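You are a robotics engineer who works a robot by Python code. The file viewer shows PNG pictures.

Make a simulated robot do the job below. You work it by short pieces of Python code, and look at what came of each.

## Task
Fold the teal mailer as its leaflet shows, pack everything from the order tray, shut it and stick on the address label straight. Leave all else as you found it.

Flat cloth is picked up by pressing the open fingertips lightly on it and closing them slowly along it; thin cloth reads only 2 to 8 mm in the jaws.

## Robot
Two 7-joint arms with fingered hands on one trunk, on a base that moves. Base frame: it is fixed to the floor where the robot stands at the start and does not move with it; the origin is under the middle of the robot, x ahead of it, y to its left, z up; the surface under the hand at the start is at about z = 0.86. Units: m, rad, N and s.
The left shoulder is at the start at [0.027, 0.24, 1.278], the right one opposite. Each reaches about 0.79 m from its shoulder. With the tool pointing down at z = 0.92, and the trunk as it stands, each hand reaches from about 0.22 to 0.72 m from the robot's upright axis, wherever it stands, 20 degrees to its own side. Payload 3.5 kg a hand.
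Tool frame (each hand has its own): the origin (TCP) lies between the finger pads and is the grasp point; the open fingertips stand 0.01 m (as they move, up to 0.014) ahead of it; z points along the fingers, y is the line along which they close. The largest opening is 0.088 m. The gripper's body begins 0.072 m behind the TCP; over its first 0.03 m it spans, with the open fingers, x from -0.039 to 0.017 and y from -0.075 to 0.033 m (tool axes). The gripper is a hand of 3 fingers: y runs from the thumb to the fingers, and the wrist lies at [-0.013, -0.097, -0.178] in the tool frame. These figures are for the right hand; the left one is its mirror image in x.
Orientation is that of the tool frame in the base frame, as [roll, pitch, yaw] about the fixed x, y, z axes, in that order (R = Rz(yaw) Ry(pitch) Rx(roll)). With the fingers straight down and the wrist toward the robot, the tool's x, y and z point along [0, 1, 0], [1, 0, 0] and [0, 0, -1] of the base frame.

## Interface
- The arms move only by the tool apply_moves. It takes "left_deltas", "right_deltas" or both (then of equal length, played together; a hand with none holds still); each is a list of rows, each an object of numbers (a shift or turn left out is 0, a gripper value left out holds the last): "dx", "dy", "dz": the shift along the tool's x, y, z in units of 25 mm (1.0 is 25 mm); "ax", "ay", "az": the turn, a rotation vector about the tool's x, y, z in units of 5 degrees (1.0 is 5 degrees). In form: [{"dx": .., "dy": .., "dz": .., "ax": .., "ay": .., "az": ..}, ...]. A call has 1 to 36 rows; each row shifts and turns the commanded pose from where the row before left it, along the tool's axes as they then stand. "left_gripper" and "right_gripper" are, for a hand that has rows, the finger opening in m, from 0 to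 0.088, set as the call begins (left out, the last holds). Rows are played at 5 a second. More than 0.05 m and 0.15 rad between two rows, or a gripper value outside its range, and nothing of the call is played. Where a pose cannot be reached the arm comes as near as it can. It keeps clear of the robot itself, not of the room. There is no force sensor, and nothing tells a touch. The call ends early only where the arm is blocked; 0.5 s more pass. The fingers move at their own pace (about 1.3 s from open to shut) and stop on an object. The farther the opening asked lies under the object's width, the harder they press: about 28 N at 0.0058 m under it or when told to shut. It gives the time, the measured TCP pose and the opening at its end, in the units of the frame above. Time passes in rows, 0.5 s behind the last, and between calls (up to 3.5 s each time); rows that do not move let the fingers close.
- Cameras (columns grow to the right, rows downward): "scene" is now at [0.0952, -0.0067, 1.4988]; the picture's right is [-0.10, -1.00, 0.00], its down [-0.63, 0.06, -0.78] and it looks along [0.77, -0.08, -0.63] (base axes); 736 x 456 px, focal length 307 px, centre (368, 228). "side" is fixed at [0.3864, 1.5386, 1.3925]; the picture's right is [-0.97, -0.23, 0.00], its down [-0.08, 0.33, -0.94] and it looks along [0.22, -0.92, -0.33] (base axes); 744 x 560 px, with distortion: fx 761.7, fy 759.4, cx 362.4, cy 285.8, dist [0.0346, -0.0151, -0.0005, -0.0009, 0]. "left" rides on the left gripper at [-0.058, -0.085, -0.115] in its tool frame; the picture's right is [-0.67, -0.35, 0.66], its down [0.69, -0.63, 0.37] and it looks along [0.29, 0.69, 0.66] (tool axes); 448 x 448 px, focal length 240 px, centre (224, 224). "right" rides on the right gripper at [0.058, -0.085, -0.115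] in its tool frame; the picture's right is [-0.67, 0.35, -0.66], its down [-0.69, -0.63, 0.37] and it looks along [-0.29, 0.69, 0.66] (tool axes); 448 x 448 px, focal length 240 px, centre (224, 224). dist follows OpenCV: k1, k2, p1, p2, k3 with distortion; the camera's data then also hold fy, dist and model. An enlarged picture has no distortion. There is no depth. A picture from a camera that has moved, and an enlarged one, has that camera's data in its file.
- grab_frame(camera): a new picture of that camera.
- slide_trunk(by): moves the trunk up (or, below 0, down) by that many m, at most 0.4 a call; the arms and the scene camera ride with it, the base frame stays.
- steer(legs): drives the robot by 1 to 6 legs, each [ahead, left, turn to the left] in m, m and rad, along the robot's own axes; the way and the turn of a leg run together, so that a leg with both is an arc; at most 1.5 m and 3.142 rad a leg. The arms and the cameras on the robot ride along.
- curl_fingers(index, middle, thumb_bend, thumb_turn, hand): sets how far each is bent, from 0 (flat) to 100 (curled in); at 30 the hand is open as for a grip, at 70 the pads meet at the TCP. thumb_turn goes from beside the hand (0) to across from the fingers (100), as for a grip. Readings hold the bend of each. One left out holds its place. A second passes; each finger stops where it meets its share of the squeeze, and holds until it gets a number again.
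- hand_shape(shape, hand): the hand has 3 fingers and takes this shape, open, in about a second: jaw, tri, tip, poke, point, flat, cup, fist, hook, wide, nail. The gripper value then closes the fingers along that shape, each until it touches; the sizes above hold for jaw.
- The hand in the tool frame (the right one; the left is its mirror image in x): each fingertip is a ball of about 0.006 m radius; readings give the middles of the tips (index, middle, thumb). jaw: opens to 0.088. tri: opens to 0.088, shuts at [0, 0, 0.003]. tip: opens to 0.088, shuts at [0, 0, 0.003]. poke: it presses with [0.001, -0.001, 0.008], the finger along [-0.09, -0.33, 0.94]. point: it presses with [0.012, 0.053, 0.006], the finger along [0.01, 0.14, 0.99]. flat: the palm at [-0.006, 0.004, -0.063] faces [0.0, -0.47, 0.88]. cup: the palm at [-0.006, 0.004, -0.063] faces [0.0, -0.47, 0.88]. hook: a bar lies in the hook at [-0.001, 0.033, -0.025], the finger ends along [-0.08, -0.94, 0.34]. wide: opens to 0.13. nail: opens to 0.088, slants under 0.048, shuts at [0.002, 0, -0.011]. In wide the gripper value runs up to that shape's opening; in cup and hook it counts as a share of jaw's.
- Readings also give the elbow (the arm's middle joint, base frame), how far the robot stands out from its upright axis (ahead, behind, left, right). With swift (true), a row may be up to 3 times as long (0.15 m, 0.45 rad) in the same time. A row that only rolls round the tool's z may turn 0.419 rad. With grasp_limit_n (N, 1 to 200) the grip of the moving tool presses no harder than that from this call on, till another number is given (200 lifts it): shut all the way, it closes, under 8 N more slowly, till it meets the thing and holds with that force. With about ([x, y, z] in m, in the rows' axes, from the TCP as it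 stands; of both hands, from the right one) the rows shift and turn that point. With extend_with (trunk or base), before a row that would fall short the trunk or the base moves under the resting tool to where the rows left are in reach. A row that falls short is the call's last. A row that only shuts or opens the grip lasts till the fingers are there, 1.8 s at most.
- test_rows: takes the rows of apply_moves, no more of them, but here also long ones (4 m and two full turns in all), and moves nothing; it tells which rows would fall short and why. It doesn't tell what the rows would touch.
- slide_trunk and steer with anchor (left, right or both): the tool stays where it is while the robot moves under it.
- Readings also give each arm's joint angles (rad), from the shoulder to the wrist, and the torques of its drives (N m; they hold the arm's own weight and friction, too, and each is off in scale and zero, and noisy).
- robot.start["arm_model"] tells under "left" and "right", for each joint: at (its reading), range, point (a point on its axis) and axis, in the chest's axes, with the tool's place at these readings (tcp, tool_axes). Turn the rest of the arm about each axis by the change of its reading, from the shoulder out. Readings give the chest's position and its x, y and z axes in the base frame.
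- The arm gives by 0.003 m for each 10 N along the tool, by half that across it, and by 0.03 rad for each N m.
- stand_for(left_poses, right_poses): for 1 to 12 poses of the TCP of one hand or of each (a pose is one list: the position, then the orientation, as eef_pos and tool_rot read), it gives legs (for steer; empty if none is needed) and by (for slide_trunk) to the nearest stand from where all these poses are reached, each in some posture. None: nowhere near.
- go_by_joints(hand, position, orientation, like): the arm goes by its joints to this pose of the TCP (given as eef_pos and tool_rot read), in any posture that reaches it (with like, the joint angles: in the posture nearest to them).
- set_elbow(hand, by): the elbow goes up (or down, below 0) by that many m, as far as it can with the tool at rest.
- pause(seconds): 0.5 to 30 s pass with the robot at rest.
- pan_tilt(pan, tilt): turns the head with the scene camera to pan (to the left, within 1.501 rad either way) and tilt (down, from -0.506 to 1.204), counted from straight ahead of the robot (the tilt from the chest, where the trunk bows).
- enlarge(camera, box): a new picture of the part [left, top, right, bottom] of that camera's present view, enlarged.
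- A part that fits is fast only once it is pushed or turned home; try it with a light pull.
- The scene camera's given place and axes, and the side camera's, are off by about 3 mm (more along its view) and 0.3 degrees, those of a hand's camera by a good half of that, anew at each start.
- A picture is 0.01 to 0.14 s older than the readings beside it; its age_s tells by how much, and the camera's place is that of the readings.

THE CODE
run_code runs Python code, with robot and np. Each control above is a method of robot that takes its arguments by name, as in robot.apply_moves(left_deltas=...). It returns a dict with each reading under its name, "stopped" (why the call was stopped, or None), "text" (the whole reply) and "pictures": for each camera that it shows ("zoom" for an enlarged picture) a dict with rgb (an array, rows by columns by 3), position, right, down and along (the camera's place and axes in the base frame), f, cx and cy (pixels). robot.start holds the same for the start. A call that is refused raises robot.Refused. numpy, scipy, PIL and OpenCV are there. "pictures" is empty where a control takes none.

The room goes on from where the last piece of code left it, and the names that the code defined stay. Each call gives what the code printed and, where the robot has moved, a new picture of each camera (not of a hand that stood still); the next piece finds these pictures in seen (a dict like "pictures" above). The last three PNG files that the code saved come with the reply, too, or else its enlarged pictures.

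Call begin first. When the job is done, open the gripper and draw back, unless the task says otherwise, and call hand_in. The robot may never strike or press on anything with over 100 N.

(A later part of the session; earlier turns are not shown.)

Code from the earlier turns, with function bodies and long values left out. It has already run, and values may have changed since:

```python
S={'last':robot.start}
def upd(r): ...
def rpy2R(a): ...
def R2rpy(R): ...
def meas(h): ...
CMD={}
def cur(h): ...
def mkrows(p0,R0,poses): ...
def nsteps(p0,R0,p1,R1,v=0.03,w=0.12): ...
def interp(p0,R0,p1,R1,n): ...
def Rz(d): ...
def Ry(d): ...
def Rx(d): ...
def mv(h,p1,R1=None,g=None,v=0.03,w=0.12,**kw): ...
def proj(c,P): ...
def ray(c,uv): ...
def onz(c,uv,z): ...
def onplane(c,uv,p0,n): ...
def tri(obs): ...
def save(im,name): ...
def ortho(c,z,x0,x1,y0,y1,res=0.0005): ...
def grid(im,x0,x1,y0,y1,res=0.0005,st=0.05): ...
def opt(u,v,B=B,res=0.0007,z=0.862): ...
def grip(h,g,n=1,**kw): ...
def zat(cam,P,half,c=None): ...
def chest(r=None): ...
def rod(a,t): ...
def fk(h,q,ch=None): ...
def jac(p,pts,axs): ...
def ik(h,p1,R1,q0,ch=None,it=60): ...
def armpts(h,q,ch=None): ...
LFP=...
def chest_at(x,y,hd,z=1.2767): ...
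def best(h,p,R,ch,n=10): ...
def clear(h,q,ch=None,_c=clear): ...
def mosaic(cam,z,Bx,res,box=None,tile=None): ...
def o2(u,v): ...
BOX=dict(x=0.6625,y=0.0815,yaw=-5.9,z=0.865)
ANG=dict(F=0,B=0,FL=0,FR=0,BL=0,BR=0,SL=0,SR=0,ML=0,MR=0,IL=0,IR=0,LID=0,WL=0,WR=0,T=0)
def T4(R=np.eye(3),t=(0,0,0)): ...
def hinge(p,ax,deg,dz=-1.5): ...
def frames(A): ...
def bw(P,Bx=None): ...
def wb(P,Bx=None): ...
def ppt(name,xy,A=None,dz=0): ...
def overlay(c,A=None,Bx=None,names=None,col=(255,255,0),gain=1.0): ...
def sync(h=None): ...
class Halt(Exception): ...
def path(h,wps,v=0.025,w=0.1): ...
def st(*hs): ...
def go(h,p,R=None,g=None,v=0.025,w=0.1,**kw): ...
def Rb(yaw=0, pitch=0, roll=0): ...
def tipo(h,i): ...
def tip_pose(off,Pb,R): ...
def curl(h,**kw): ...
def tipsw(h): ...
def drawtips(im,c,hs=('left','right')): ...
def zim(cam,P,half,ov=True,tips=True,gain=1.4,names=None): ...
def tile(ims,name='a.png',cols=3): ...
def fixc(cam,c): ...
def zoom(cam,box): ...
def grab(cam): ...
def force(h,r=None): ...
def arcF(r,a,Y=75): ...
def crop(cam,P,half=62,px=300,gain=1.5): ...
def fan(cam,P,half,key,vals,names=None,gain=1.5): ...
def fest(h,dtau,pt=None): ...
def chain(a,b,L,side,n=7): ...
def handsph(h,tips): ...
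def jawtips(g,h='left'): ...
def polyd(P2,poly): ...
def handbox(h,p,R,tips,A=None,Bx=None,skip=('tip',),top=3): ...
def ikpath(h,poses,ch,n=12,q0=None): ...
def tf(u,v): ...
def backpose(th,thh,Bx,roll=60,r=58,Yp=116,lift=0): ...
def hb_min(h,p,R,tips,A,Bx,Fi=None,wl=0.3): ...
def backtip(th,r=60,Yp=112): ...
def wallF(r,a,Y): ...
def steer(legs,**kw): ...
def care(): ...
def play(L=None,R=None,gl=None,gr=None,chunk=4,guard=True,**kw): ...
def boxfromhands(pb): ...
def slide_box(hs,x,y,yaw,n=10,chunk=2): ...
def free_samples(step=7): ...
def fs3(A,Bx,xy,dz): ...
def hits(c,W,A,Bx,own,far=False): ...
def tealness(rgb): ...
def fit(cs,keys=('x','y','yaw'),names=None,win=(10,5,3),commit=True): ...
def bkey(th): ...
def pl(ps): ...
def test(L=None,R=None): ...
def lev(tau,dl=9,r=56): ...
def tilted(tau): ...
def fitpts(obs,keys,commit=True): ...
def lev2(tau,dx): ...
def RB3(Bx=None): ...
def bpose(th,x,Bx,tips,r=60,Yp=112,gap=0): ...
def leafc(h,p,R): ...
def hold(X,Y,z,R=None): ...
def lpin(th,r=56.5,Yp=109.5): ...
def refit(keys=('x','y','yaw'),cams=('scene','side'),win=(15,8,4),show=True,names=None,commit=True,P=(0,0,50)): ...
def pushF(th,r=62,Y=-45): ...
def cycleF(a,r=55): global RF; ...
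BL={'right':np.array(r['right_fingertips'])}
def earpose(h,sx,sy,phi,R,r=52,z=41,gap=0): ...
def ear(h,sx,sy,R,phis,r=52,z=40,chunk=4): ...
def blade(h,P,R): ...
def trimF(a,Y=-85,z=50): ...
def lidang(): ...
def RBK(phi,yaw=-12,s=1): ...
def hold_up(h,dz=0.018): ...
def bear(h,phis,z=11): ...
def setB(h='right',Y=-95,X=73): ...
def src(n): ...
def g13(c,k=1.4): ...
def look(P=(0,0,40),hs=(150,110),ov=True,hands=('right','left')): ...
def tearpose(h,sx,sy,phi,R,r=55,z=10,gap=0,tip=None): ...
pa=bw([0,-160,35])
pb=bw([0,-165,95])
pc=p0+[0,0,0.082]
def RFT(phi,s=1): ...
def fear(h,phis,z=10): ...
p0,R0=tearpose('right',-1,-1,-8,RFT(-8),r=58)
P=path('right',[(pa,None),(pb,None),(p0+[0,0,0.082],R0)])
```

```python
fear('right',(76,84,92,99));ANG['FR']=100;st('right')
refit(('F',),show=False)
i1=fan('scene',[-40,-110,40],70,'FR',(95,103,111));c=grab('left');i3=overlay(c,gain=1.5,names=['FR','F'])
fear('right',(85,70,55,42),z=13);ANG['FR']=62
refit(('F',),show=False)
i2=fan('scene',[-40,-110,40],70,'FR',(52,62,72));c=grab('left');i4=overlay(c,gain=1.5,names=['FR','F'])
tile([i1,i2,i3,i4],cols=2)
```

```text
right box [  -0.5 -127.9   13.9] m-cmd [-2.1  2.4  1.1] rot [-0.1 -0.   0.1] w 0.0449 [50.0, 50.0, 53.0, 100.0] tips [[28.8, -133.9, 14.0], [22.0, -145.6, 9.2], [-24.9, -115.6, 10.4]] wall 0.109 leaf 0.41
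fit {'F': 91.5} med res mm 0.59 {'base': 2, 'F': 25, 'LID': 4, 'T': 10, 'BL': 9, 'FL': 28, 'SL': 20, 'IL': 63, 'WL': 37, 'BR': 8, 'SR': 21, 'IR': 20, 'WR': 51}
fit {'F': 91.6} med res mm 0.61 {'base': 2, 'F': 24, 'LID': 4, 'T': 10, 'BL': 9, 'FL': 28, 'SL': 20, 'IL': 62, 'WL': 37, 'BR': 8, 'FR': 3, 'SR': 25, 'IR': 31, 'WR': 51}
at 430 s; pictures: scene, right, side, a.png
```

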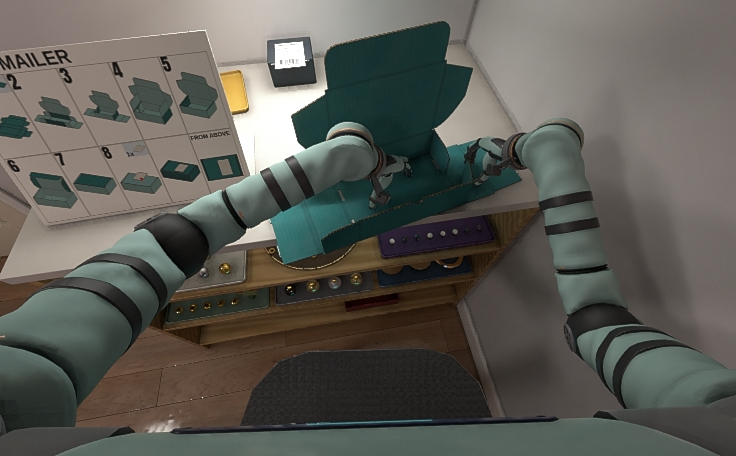

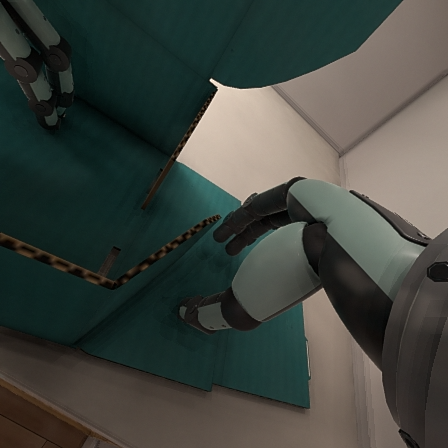

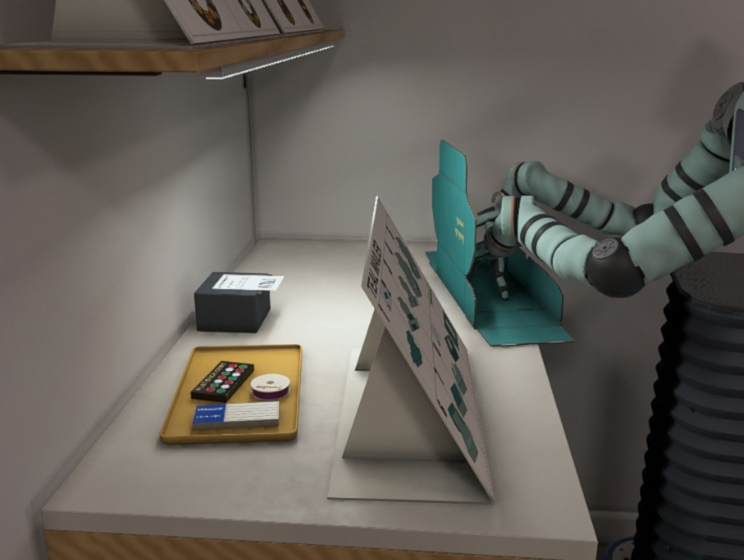

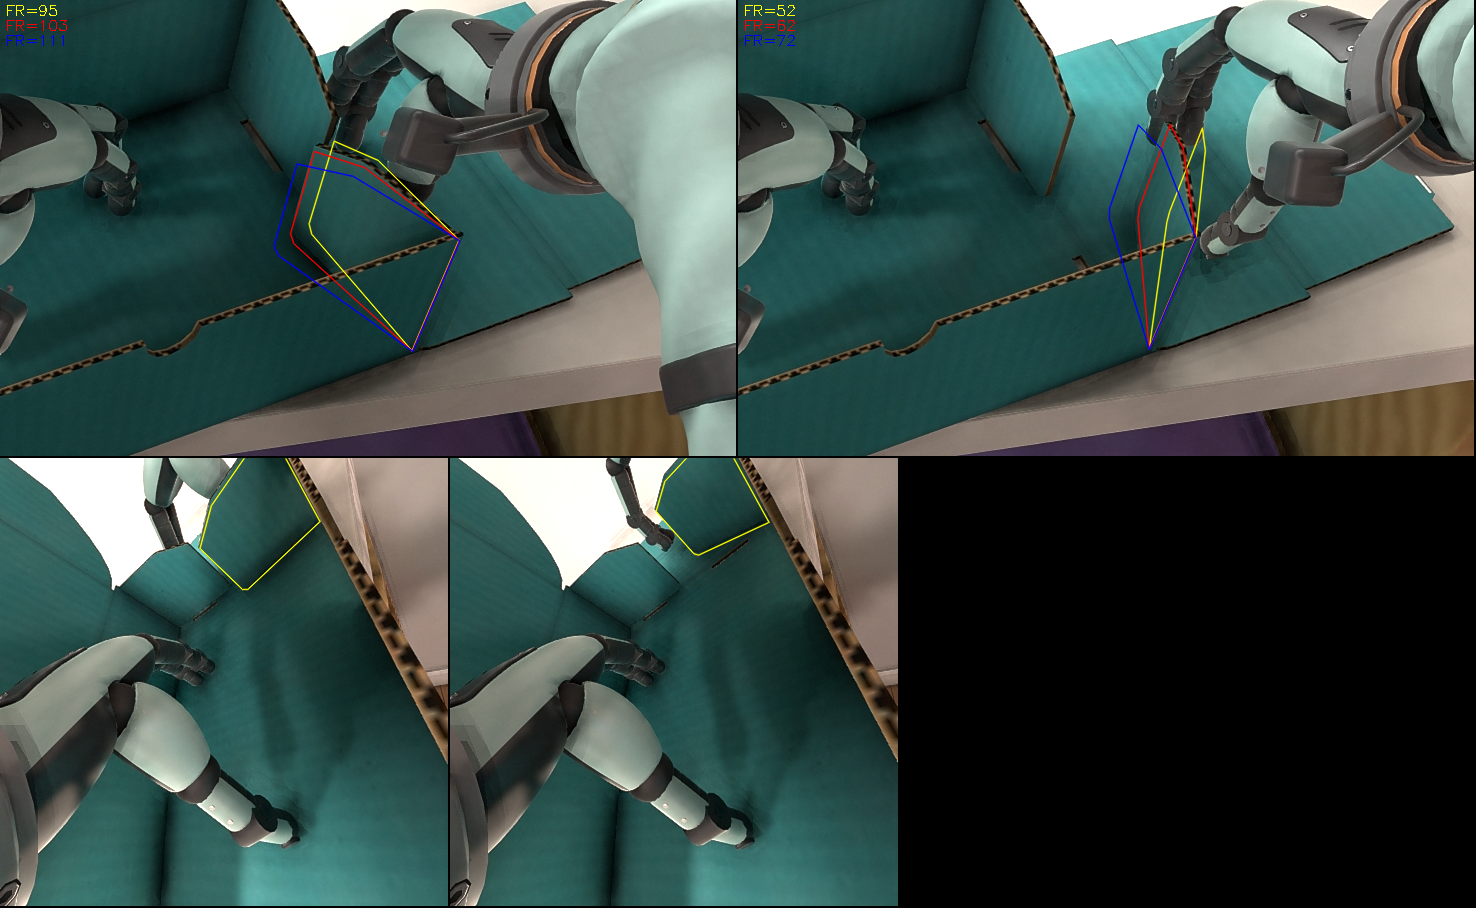

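```python
def RF2(phi,s=1): return Rb(s*0,0,s*np.interp(phi,[60,110],[10,16]))
play(R=path('right',[(bw([-45,-185,22]),RF2(60))],v=0.015),gr=0.07)
upd(robot.pause(seconds=0.5))
BL['right']=np.array(S['last']['right_fingertips']);print(BL)
def fpose2(h,f,z=14):
    s=1 if h=='right' else -1
    return earpose(h,-1,-s,f,RF2(f,s),r=np.interp(f,[60,130],[50,56]),z=z)
for f in (50,60,75,90,105,120,132):
    p,R=fpose2('right',f)
    print(f,wb(p).round(0),wb(p+BL['right']@R.T).round(0).tolist(),handbox('right',p,R,BL['right'],A=dict(ANG,FR=max(f,62)),top=5))
st('right')
test(R=path('right',[fpose2('right',50)])+[fpose2('right',f) for f in (60,75,90,105,120,132)])
```

```text
{'right': array([[ 0.0052,  0.0413,  0.0027],
       [-0.0091,  0.0413,  0.0028],
       [ 0.0003, -0.0415,  0.002 ]])}
50 [ -91. -161.   17.] [[-50.0, -155.0, 15.0], [-50.0, -169.0, 13.0], [-132.0, -160.0, 15.0]] [('FR:fing', 6), ('FR:fdist', 8), ('SR:fdist', 17), ('table:fdist', 20), ('SR:fing', 26)]
60 [ -84. -156.   17.] [[-43.0, -150.0, 15.0], [-43.0, -164.0, 13.0], [-126.0, -155.0, 15.0]] [('FR:fing', -1), ('FR:fdist', 0), ('SR:fdist', 17), ('table:fdist', 20), ('SR:fing', 26)]
75 [ -75. -146.   17.] [[-34.0, -140.0, 16.0], [-34.0, -154.0, 12.0], [-117.0, -145.0, 15.0]] [('FR:fing', 0), ('FR:fdist', 0), ('SR:fdist', 17), ('table:fdist', 20), ('FR:palm', 24)]
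90 [ -68. -133.   17.] [[-27.0, -128.0, 16.0], [-27.0, -142.0, 12.0], [-110.0, -133.0, 15.0]] [('FR:fdist', 2), ('FR:fing', 4), ('SR:fdist', 16), ('BR:fing', 17), ('table:fdist', 19)]
105 [ -65. -119.   17.] [[-24.0, -113.0, 16.0], [-24.0, -127.0, 12.0], [-107.0, -118.0, 15.0]] [('FR:fdist', 4), ('FR:fing', 7), ('BR:fing', 9), ('F:thumb', 14), ('FR:thumb', 15)]
120 [ -67. -103.   17.] [[-25.0, -97.0, 16.0], [-25.0, -111.0, 12.0], [-108.0, -102.0, 15.0]] [('FR:fdist', 5), ('FR:fing', 9), ('BR:fing', 10), ('F:thumb', 10), ('FR:thumb', 11)]
132 [-71. -91.  17.] [[-30.0, -85.0, 16.0], [-30.0, -99.0, 12.0], [-112.0, -90.0, 15.0]] [('FR:fdist', 6), ('F:palm', 8), ('FR:fing', 10), ('FR:palm', 10), ('F:thumb', 14)]
right box [ -44.1 -183.7   23.1] m-cmd [0.4 1.5 1.1] rot [ 0.2 -0.  -0.2] w 0.0683 [38.0, 38.0, 39.0, 98.0] tips [[-2.8, -178.3, 21.4], [-2.9, -192.4, 18.8], [-85.6, -183.0, 21.1]] wall 0.031 leaf 0.483
every row is in reach
at 432 s; pictures: scene, right, side
```

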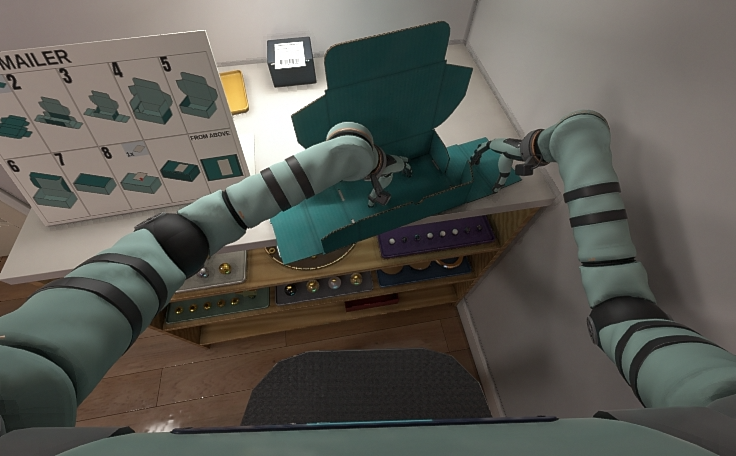

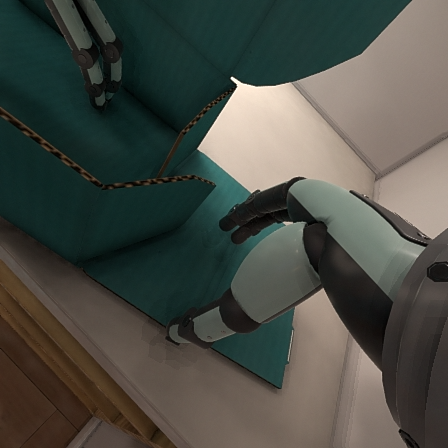

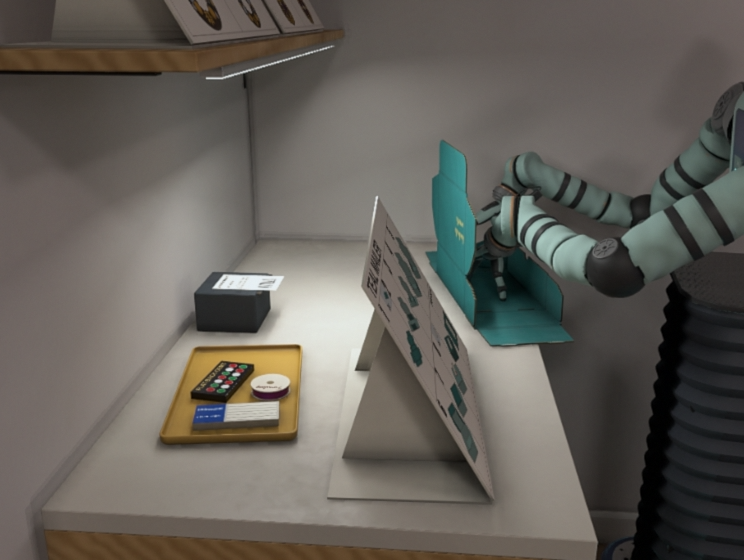

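```python
def fear2(h,phis,z=14): return play(**{'L' if h=='left' else 'R':[fpose2(h,f,z) for f in phis]},chunk=4)
play(R=path('right',[(bw([-70,-172,19]),None),fpose2('right',58)],v=0.015),chunk=2)
fear2('right',(68,78,88,98,106,113,120));ANG['FR']=120;st('right')
refit(('F',),show=False)
look((-40,-110,40),hs=(90,90))
```

```text
elbow 0.039 -> 0.039
right box [ -66.2 -100.8   18.4] m-cmd [-0.6  2.3  1.2] rot [-0.2  0.  -0.3] w 0.0688 [38.0, 38.0, 39.0, 98.0] tips [[-25.3, -96.3, 16.6], [-25.0, -109.0, 13.2], [-107.7, -99.7, 16.6]] wall 0.09 leaf 0.415
fit {'F': 91.6} med res mm 0.62 {'base': 2, 'F': 25, 'LID': 4, 'T': 10, 'BL': 9, 'FL': 28, 'SL': 20, 'IL': 63, 'WL': 38, 'BR': 8, 'SR': 18, 'IR': 31, 'WR': 51}
at 437 s; pictures: scene, right, side, a.png
```

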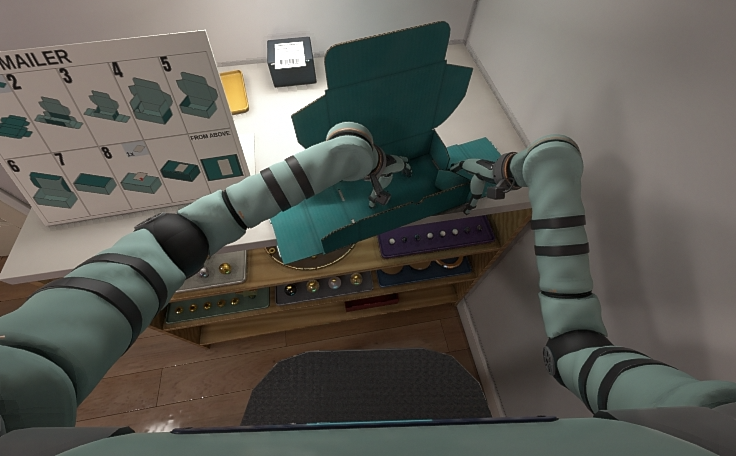

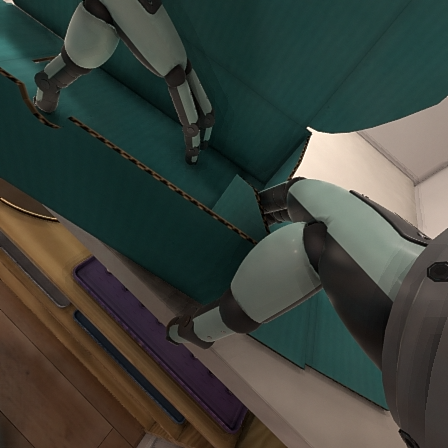

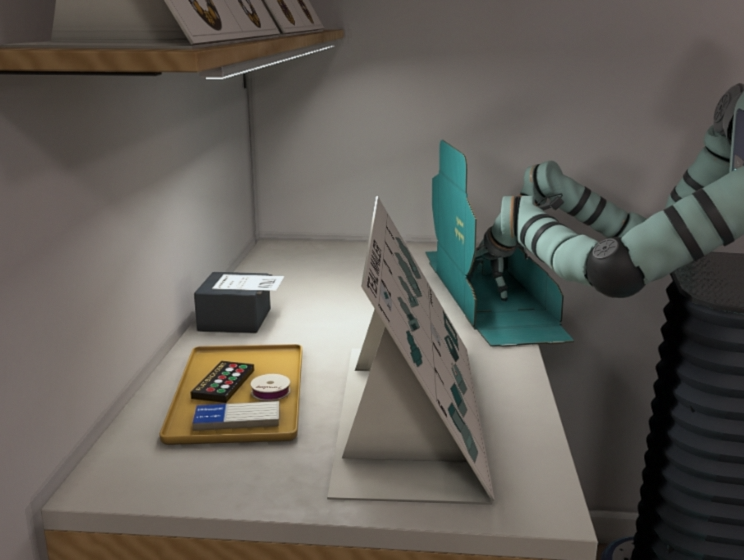

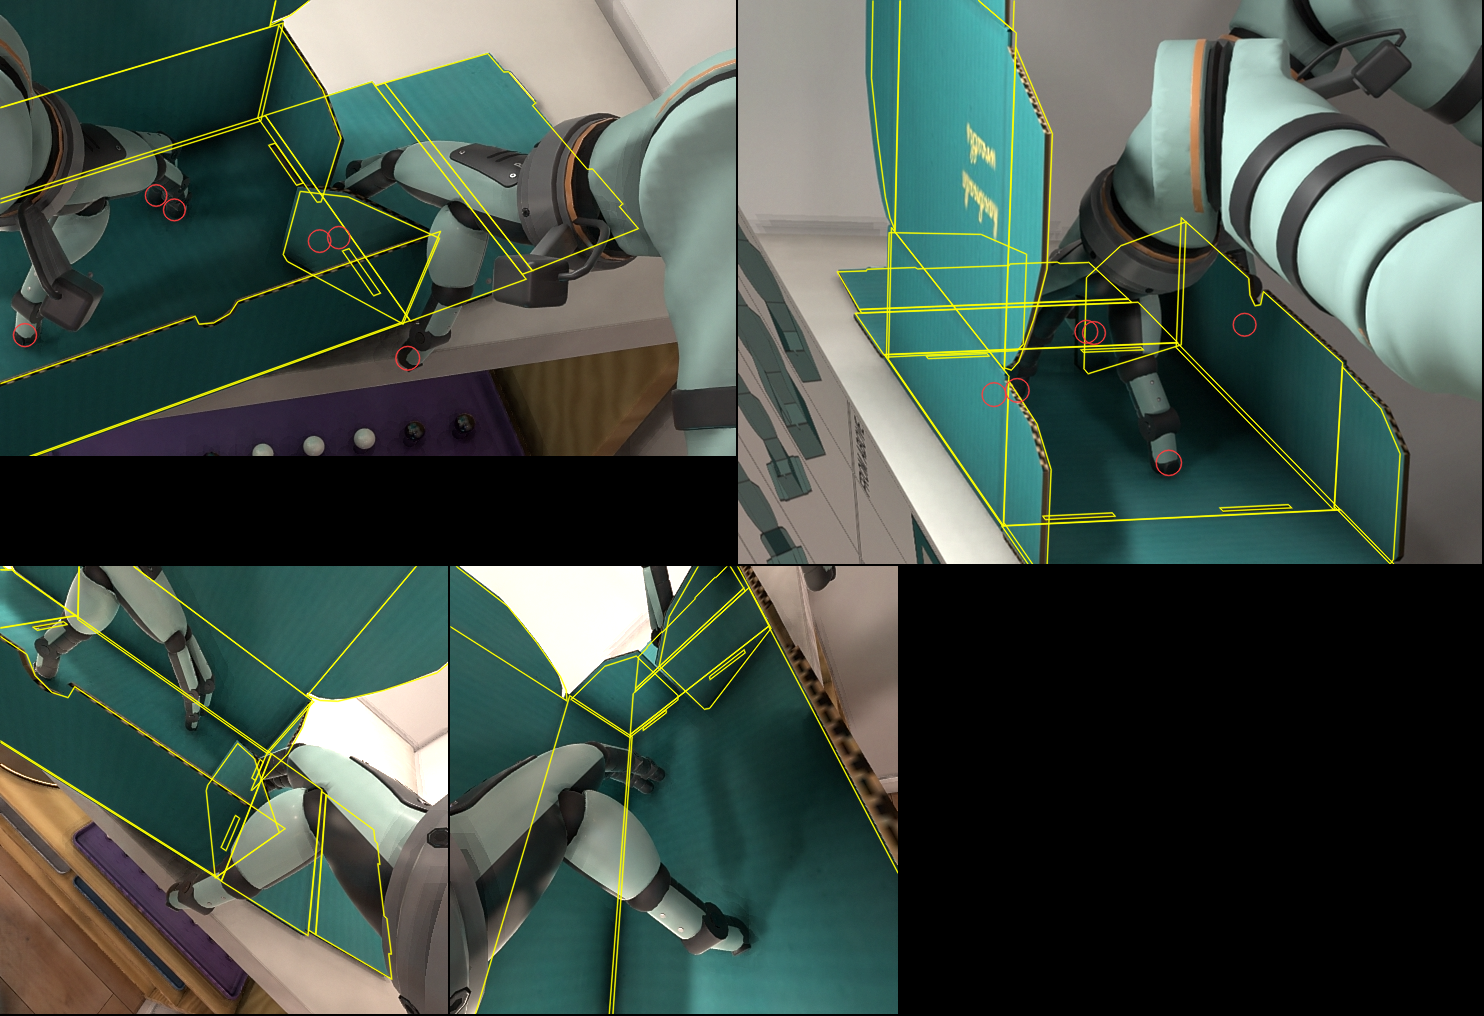

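```python
fear2('right',(120,126,131,133.5),z=22);ANG['FR']=133;st('right')
refit(('x','y','yaw','F'),show=False)
i1=fan('scene',[-40,-110,40],70,'FR',(127,133,139));c=grab('left');i3=overlay(c,gain=1.5,names=['FR','F'])
fear2('right',(122,108,94,80,70),z=20);ANG['FR']=90
refit(('x','y','yaw','F'),show=False)
i2=fan('scene',[-40,-110,40],70,'FR',(85,90,95));c=grab('left');i4=overlay(c,gain=1.5,names=['FR','F'])
tile([i1,i2,i3,i4],cols=2)
```

```text
right box [-71.9 -87.6  26.5] m-cmd [-0.7  1.8  1.3] rot [-0.2  0.  -0.4] w 0.0698 [38.0, 38.0, 39.0, 98.0] tips [[-30.4, -81.7, 23.7], [-30.6, -96.0, 21.3], [-113.4, -86.5, 24.7]] wall 0.102 leaf 0.405
fit {'x': 0.4807, 'y': 0.0537, 'yaw': 20.6, 'F': 89.5} med res mm 0.63 {'base': 2, 'F': 26, 'LID': 4, 'T': 10, 'BL': 9, 'FL': 28, 'SL': 20, 'IL': 63, 'WL': 38, 'BR': 8, 'SR': 17, 'IR': 30, 'WR': 51}
fit {'x': 0.4807, 'y': 0.0539, 'yaw': 20.6, 'F': 89.7} med res mm 0.66 {'base': 2, 'F': 26, 'LID': 4, 'T': 10, 'BL': 9, 'FL': 28, 'SL': 20, 'IL': 62, 'WL': 37, 'BR': 8, 'SR': 25, 'IR': 33, 'WR': 51}
at 440 s; pictures: scene, right, side, a.png
```

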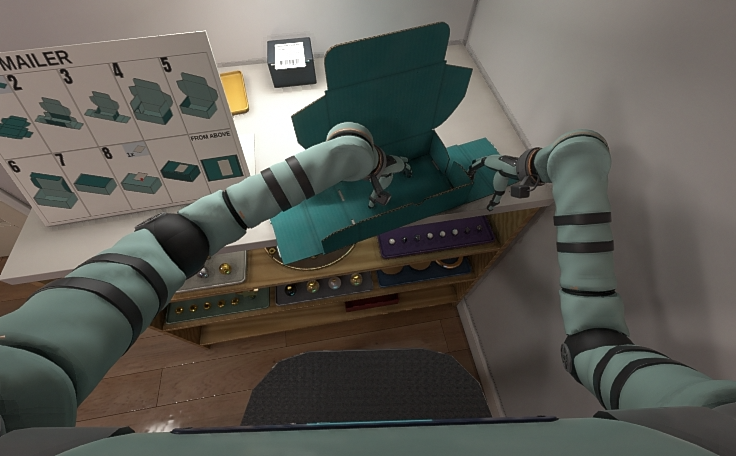

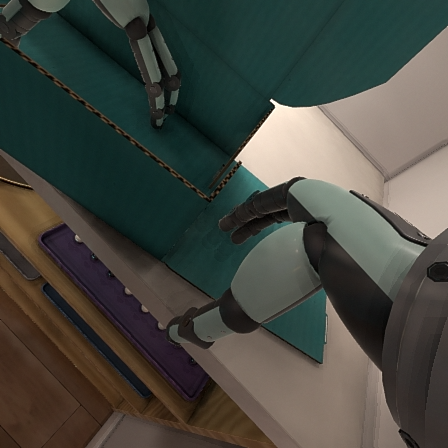

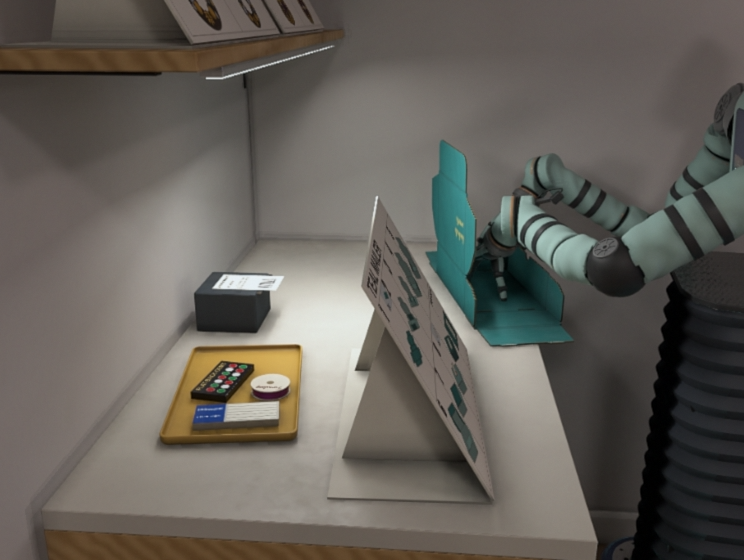

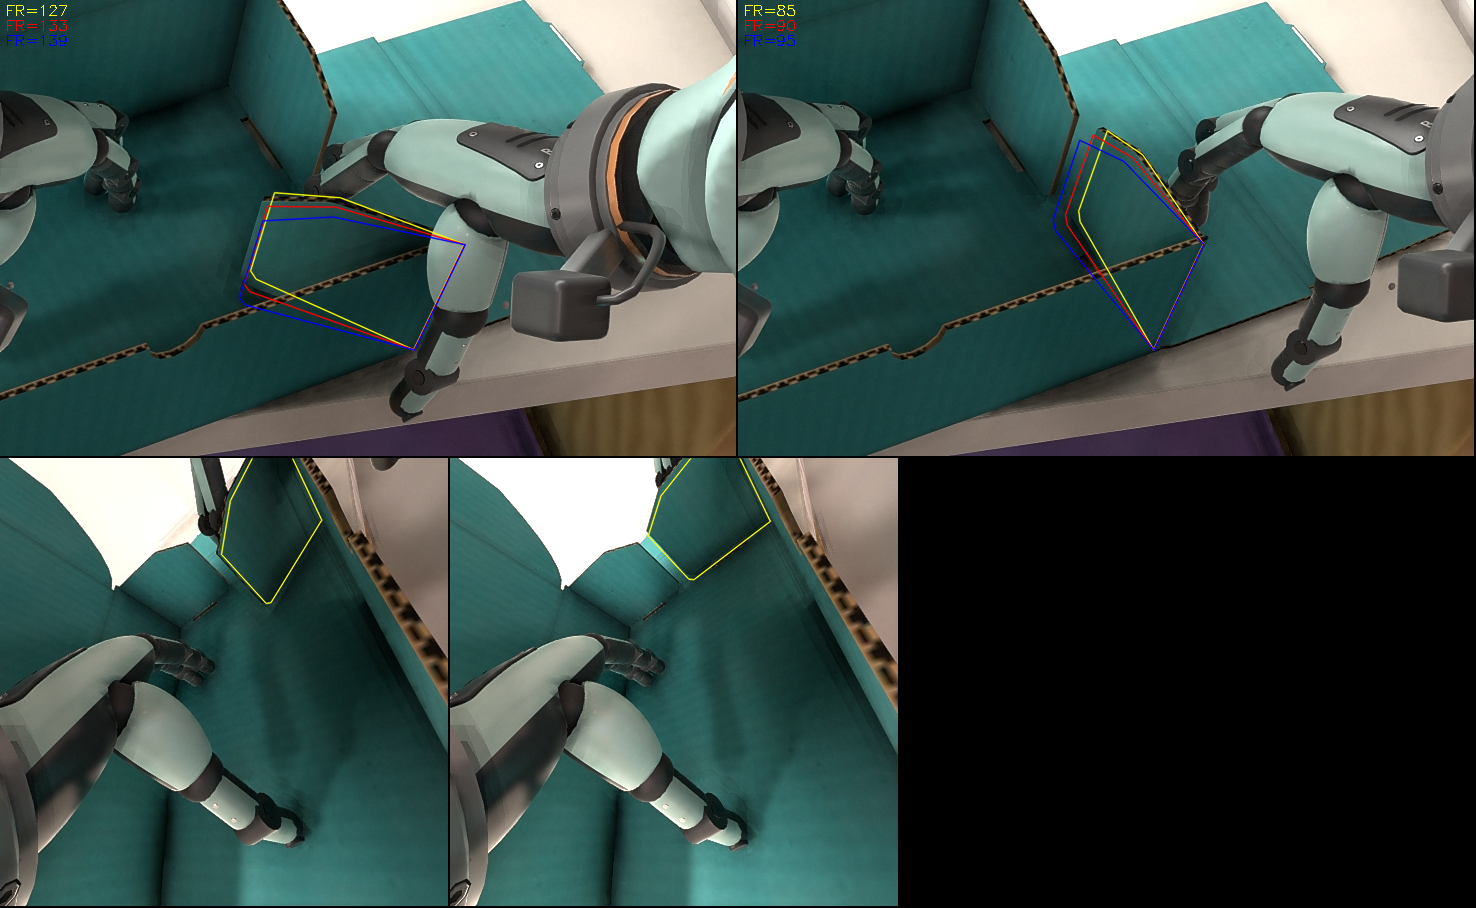

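```python
fear2('right',(85,100,114,125,132,135.5),z=22)
fear2('right',(122,108,94,80),z=22);ANG['FR']=89
i2=fan('scene',[-40,-110,40],70,'FR',(85,90,95));save(i2,'a.png')
play(R=path('right',[(CMD['right'][0]+[0,0,0.1],Rb(0,0,5))]))
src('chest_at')
BL['left']=np.array([[-0.0048,0.0278,0.004],[0.0094,0.0273,0.0029],[-0.0006,-0.0284,0.0021]])
B0=dict(BOX)
for yaw,x,y in ((20.6,0.481,0.054),(8,0.50,0.045),(-3,0.51,0.04)):
    BOX.update(yaw=yaw,x=x,y=y)
    P=[earpose('left',1,1,f,RBK(f,s=-1),r=55,z=10) for f in (0,60,130)]+[tearpose('left',-1,1,f,RFT(f,-1)) for f in (0,50,100)]+[fpose2('left',f) for f in (60,130)]
    print(yaw,'L',ikpath('left',P,None,n=6))
    for hy in (20,40):
        print('   R',hy,ikpath('right',[(bw([0,-30,2]),Rb(hy,-3,0))],None,n=6))
BOX.update(B0)
```

```text
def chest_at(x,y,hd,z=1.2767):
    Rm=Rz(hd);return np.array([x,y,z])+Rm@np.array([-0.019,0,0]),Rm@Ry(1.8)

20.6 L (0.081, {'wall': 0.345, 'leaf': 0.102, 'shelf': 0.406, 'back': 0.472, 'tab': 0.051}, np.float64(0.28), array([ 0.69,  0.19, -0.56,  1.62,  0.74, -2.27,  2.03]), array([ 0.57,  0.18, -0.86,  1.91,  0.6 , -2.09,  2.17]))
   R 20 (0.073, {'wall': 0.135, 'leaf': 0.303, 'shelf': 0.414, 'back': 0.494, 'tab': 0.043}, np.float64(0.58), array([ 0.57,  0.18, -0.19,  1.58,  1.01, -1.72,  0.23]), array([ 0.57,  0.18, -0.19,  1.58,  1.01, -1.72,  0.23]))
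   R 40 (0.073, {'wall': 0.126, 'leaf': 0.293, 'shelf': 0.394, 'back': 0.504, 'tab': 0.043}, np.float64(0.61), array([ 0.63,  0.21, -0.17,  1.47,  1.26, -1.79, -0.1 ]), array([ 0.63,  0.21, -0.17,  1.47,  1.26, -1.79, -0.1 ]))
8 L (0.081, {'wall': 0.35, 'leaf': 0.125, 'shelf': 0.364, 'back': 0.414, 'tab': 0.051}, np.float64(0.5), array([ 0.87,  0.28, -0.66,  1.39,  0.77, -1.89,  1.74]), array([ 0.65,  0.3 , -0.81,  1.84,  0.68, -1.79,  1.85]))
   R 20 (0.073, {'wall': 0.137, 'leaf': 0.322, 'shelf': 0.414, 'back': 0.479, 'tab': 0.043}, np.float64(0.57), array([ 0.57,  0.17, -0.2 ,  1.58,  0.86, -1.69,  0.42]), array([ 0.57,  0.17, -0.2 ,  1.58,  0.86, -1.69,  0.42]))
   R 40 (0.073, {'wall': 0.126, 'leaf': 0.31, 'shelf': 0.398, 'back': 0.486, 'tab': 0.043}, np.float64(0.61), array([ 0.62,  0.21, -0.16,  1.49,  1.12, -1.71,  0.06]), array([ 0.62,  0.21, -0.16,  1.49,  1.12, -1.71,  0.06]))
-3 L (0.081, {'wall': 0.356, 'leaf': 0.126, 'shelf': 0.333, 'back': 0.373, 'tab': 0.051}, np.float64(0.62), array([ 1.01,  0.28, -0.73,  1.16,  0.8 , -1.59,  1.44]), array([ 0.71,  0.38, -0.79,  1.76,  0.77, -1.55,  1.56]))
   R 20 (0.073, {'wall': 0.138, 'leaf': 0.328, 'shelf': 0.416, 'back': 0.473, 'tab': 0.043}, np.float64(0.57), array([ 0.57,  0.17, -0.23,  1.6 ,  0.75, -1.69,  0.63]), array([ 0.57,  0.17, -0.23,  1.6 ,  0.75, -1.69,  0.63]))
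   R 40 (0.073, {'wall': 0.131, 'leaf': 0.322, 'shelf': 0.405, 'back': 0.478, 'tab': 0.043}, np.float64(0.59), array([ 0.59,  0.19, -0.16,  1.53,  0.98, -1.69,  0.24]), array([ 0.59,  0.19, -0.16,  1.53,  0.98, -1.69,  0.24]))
at 445 s; pictures: scene, right, side, a.png
```

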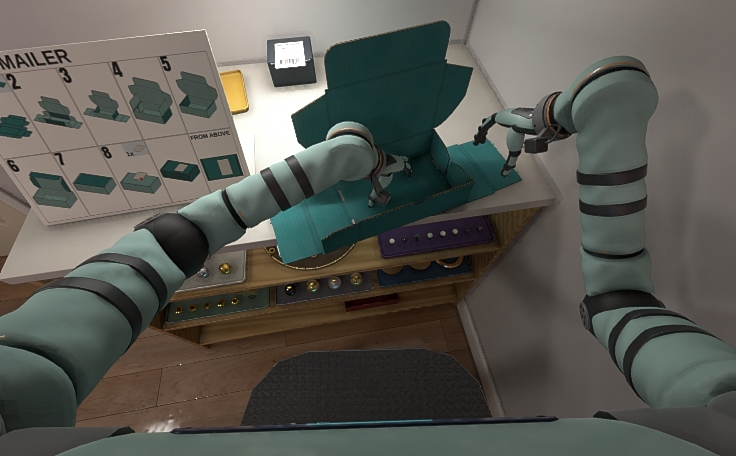

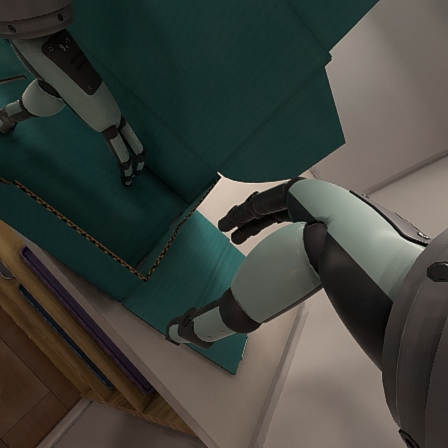

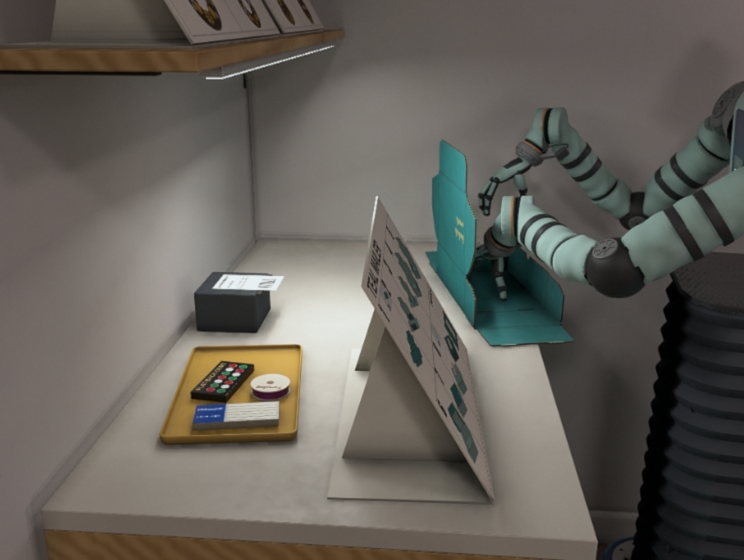

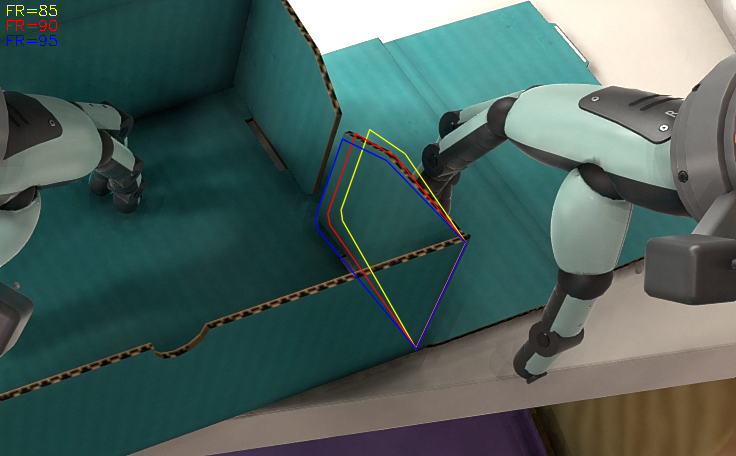

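```python
ANG['FR']=91;ANG['BR']=92
play(L=path('left',[(CMD['left'][0]+[0,0,0.0025],None)]))
slide_box(['left'],0.50,0.047,10,n=6,chunk=3);st('left')
refit(('x','y','yaw','F','B'))
```

```text
left box [11.5 14.9  2.3] m-cmd [-0.9 -1.7  2.8] rot [-0.5 -0.4  0.1] w 0.1058 [25.0, 24.0, 0.0, 100.0] tips [[30.3, -40.0, 5.9], [44.0, -34.9, 5.2], [-12.4, 69.4, 5.2]] wall 0.294 leaf 0.172
fit {'x': 0.5027, 'y': 0.0601, 'yaw': 12.9, 'F': 77.4, 'B': 91.3} med res mm 1.68 {'F': 5, 'LID': 1, 'BL': 2, 'FL': 6, 'SL': 7, 'IL': 29, 'WL': 1, 'BR': 3, 'SR': 25, 'IR': 14, 'WR': 12}
at 447 s; pictures: scene, left, side, a.png
```

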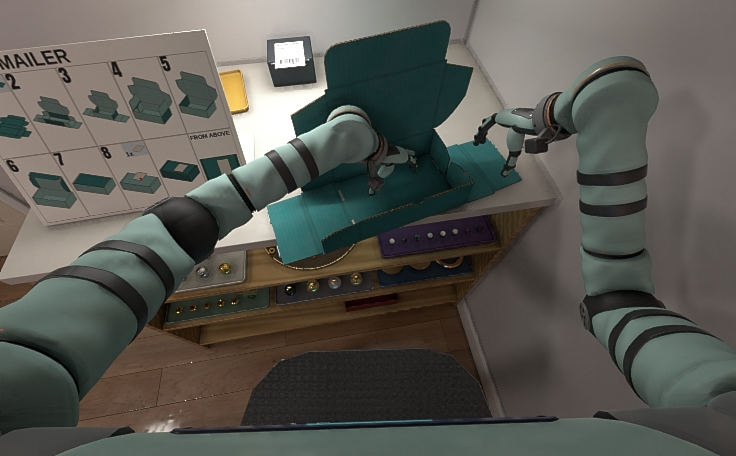

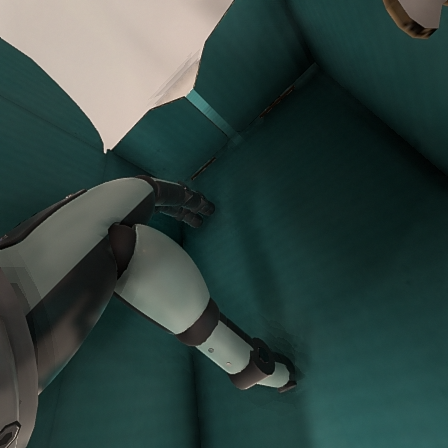

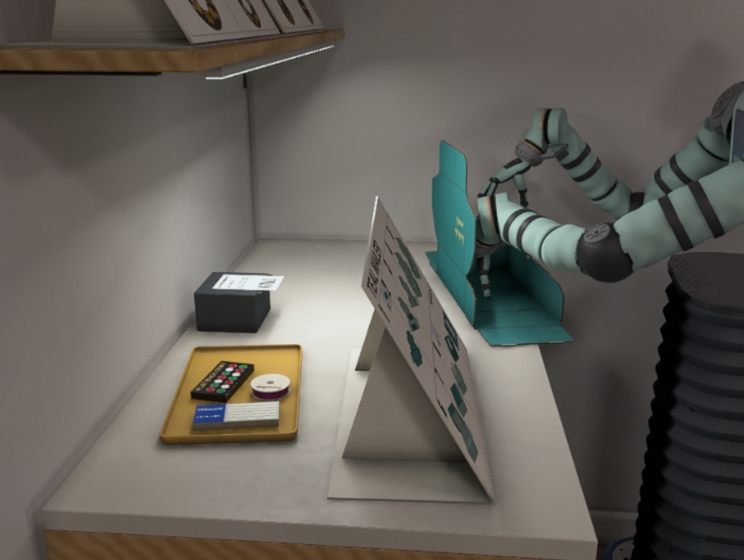

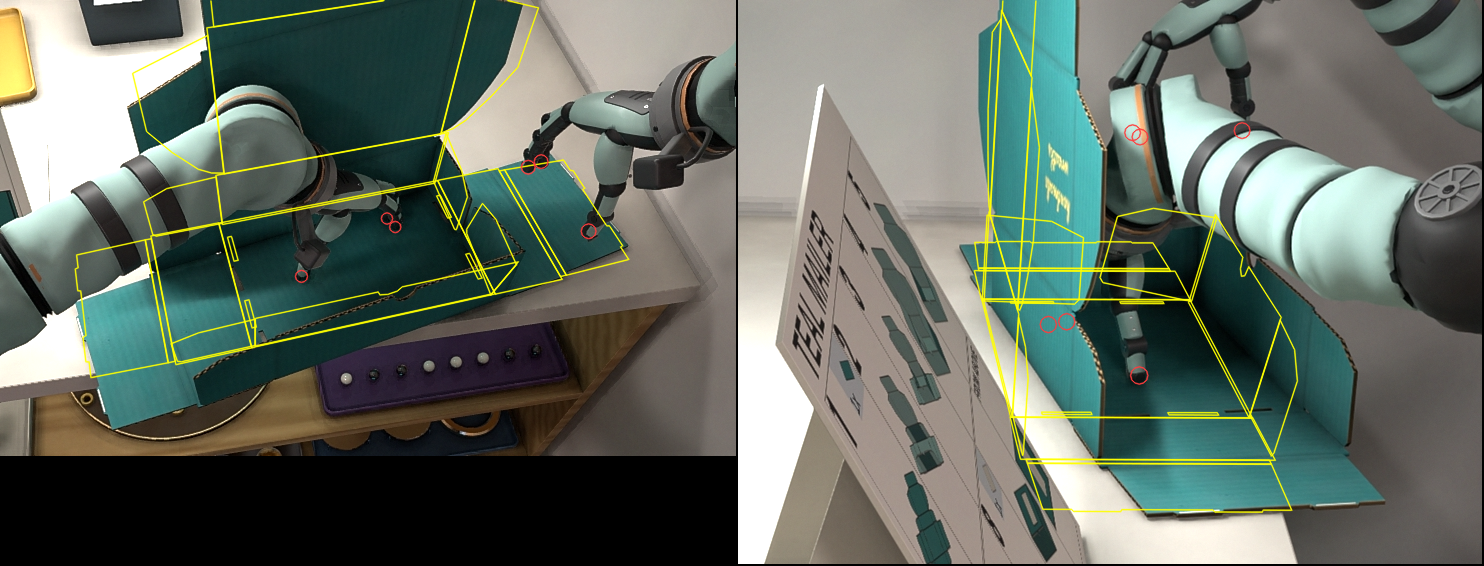

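```python
BOX.update(B0);ANG.update(F=89.7,B=89.3)
play(L=path('left',[(CMD['left'][0]+[0,0,0.012],None),(bw([0,20,40]),Rb(-60,0,0)),(bw([-5,40,125]),Rb(-45,0,0)),(bw([-20,170,125]),Rb(0,0,0))]))
upd(robot.hand_shape(shape='jaw',hand='left'));upd(robot.hand_shape(shape='wide',hand='right'))
RHD=Rb(35,-2,0)
play(R=path('right',[(bw([0,-30,125]),RHD)]),gr=0.105,L=[CMD['left']],gl=0.045)
upd(robot.pause(seconds=0.6));st()
tp=np.array(S['last']['right_fingertips']);print(tp, handbox('right',bw([0,-30,2]),RHD,tp,top=5))
refit(('x','y','yaw','F','B'))
```

```text
left box [-20.3 173.4 127.1] m-cmd [-1.4  3.1  2.1] rot [0.1 0.2 0.2] w 0.0445 [50.0, 49.0, 50.0, 100.0] tips [[7.8, 168.1, 123.7], [8.1, 182.5, 123.6], [-48.7, 173.5, 123.4]] wall 0.402 leaf 0.187
right box [ -0.3 -28.  127.5] m-cmd [-1.   1.8  2.5] rot [-0.2 -0.2  0.1] w 0.1053 [25.0, 25.0, 0.0, 100.0] tips [[44.0, 9.8, 128.5], [52.2, -2.1, 127.1], [-48.4, -62.4, 133.3]] wall 0.108 leaf 0.309
[[ 0.0054  0.0579 -0.0031]
 [-0.009   0.0579 -0.0016]
 [-0.0006 -0.0593 -0.0037]] [('base:fdist', 7), ('table:fdist', 10), ('B:fing', 13), ('base:tdist', 13), ('B:fdist', 16)]
fit {'x': 0.4805, 'y': 0.0534, 'yaw': 20.6, 'F': 89.9, 'B': 89.2} med res mm 0.55 {'base': 2, 'F': 29, 'LID': 4, 'T': 10, 'BL': 9, 'FL': 28, 'SL': 20, 'IL': 76, 'WL': 20, 'BR': 1, 'FR': 10, 'SR': 23, 'IR': 38, 'WR': 31}
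at 458 s; pictures: scene, right, left, side, a.png
```

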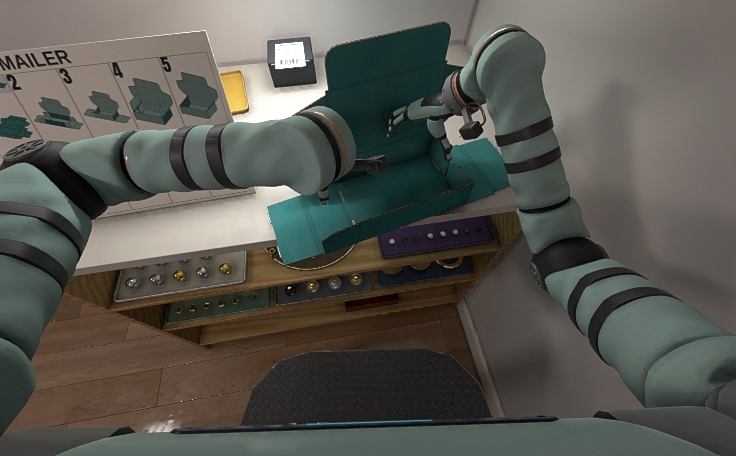

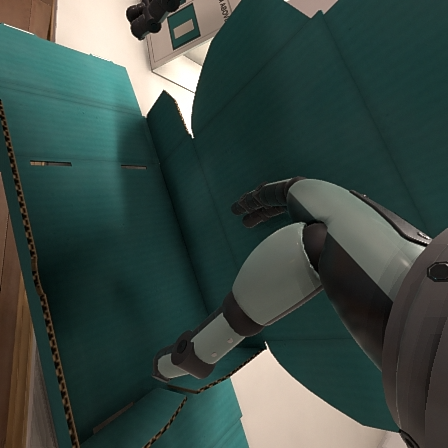

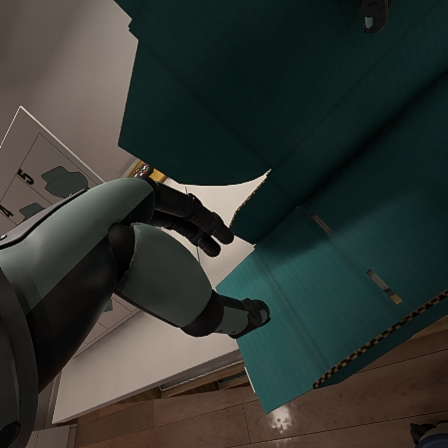

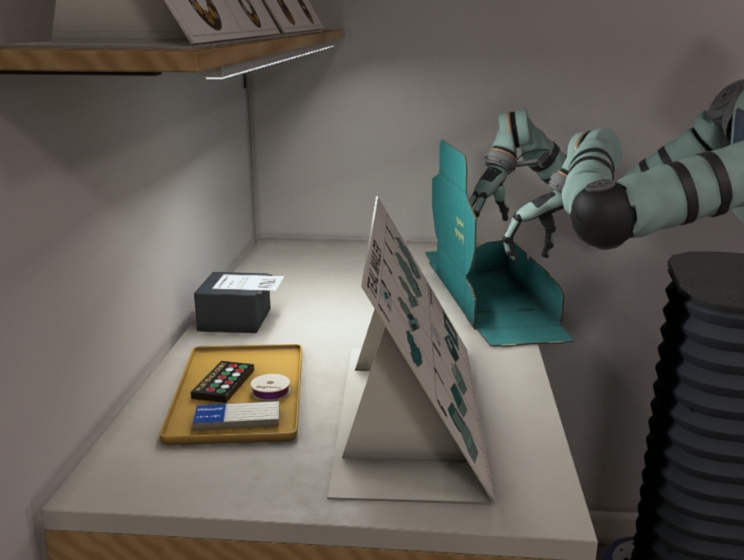

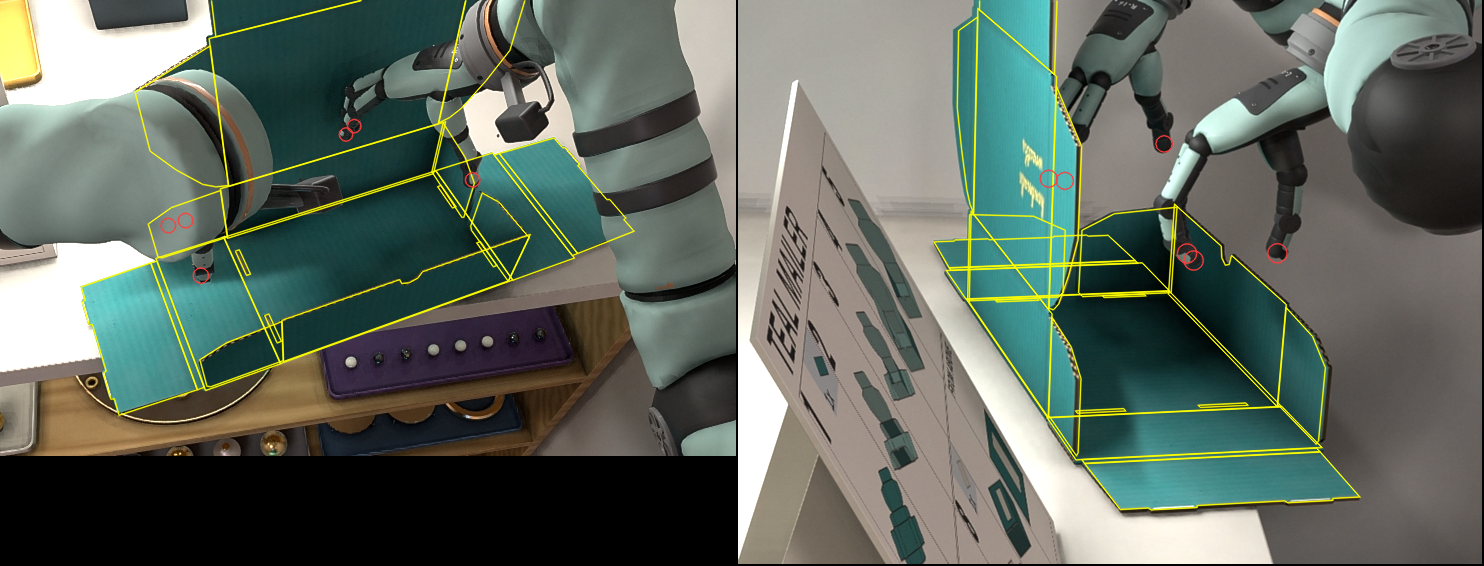

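```python
RHD=Rb(35,0.5,0)
play(R=path('right',[(bw([-4,-20,110]),RHD),(bw([-4,-20,15]),RHD)]))
play(R=path('right',[(bw([-4,-20,-3]),RHD)],v=0.006));st('right')
BL['left']=np.array(S['last']['left_fingertips']);print(BL['left'])
p0,R0=earpose('left',1,1,-7,RBK(-7,s=-1),r=60,z=11)
dY=RB3()@np.array([0,1,0.])
for d in (0.045,0.02,0):
    print(d,wb(p0+d*dY).round(),handbox('left',p0+d*dY,R0,BL['left'],top=4),leafc('left',p0+d*dY,R0), np.linalg.norm(p0+d*dY+R0@BL['left'][1]-LFP,axis=1).min().round(3))
P=path('left',[(bw([10,215,100]),R0),(p0+0.04*dY+[0,0,0.04]-0.03*RB3()[:,0],R0),(p0+0.04*dY,R0),(p0,R0)],v=0.015)
test(L=P+[earpose('left',1,1,f,RBK(f,s=-1),r=55,z=10) for f in (30,60,90,130)])
```

```text
right box [ -5.2 -17.8   1.7] m-cmd [-1.9  1.6  4.7] rot [-0.1 -0.5  0. ] w 0.106 [25.0, 24.0, 0.0, 100.0] tips [[39.0, 19.8, 5.5], [47.8, 7.7, 4.7], [-53.5, -52.4, 4.7]] wall 0.123 leaf 0.287
[[-0.0054  0.028   0.0033]
 [ 0.009   0.0284  0.0034]
 [ 0.0002 -0.0284  0.0038]]
0.045 [ 70. 216.  16.] [('table:fdist', 16), ('IL:tdist', 18), ('ML:tdist', 19), ('table:tdist', 21)] 0.18 0.066
0.02 [ 70. 191.  16.] [('WL:palm', 16), ('table:fdist', 16), ('BL:palm', 17), ('SL:tdist', 18)] 0.189 0.089
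0 [ 70. 171.  16.] [('WL:palm', 2), ('BL:palm', 12), ('table:fdist', 16), ('BL:fdist', 17)] 0.197 0.108
every row is in reach
at 461 s; pictures: scene, right, side
```

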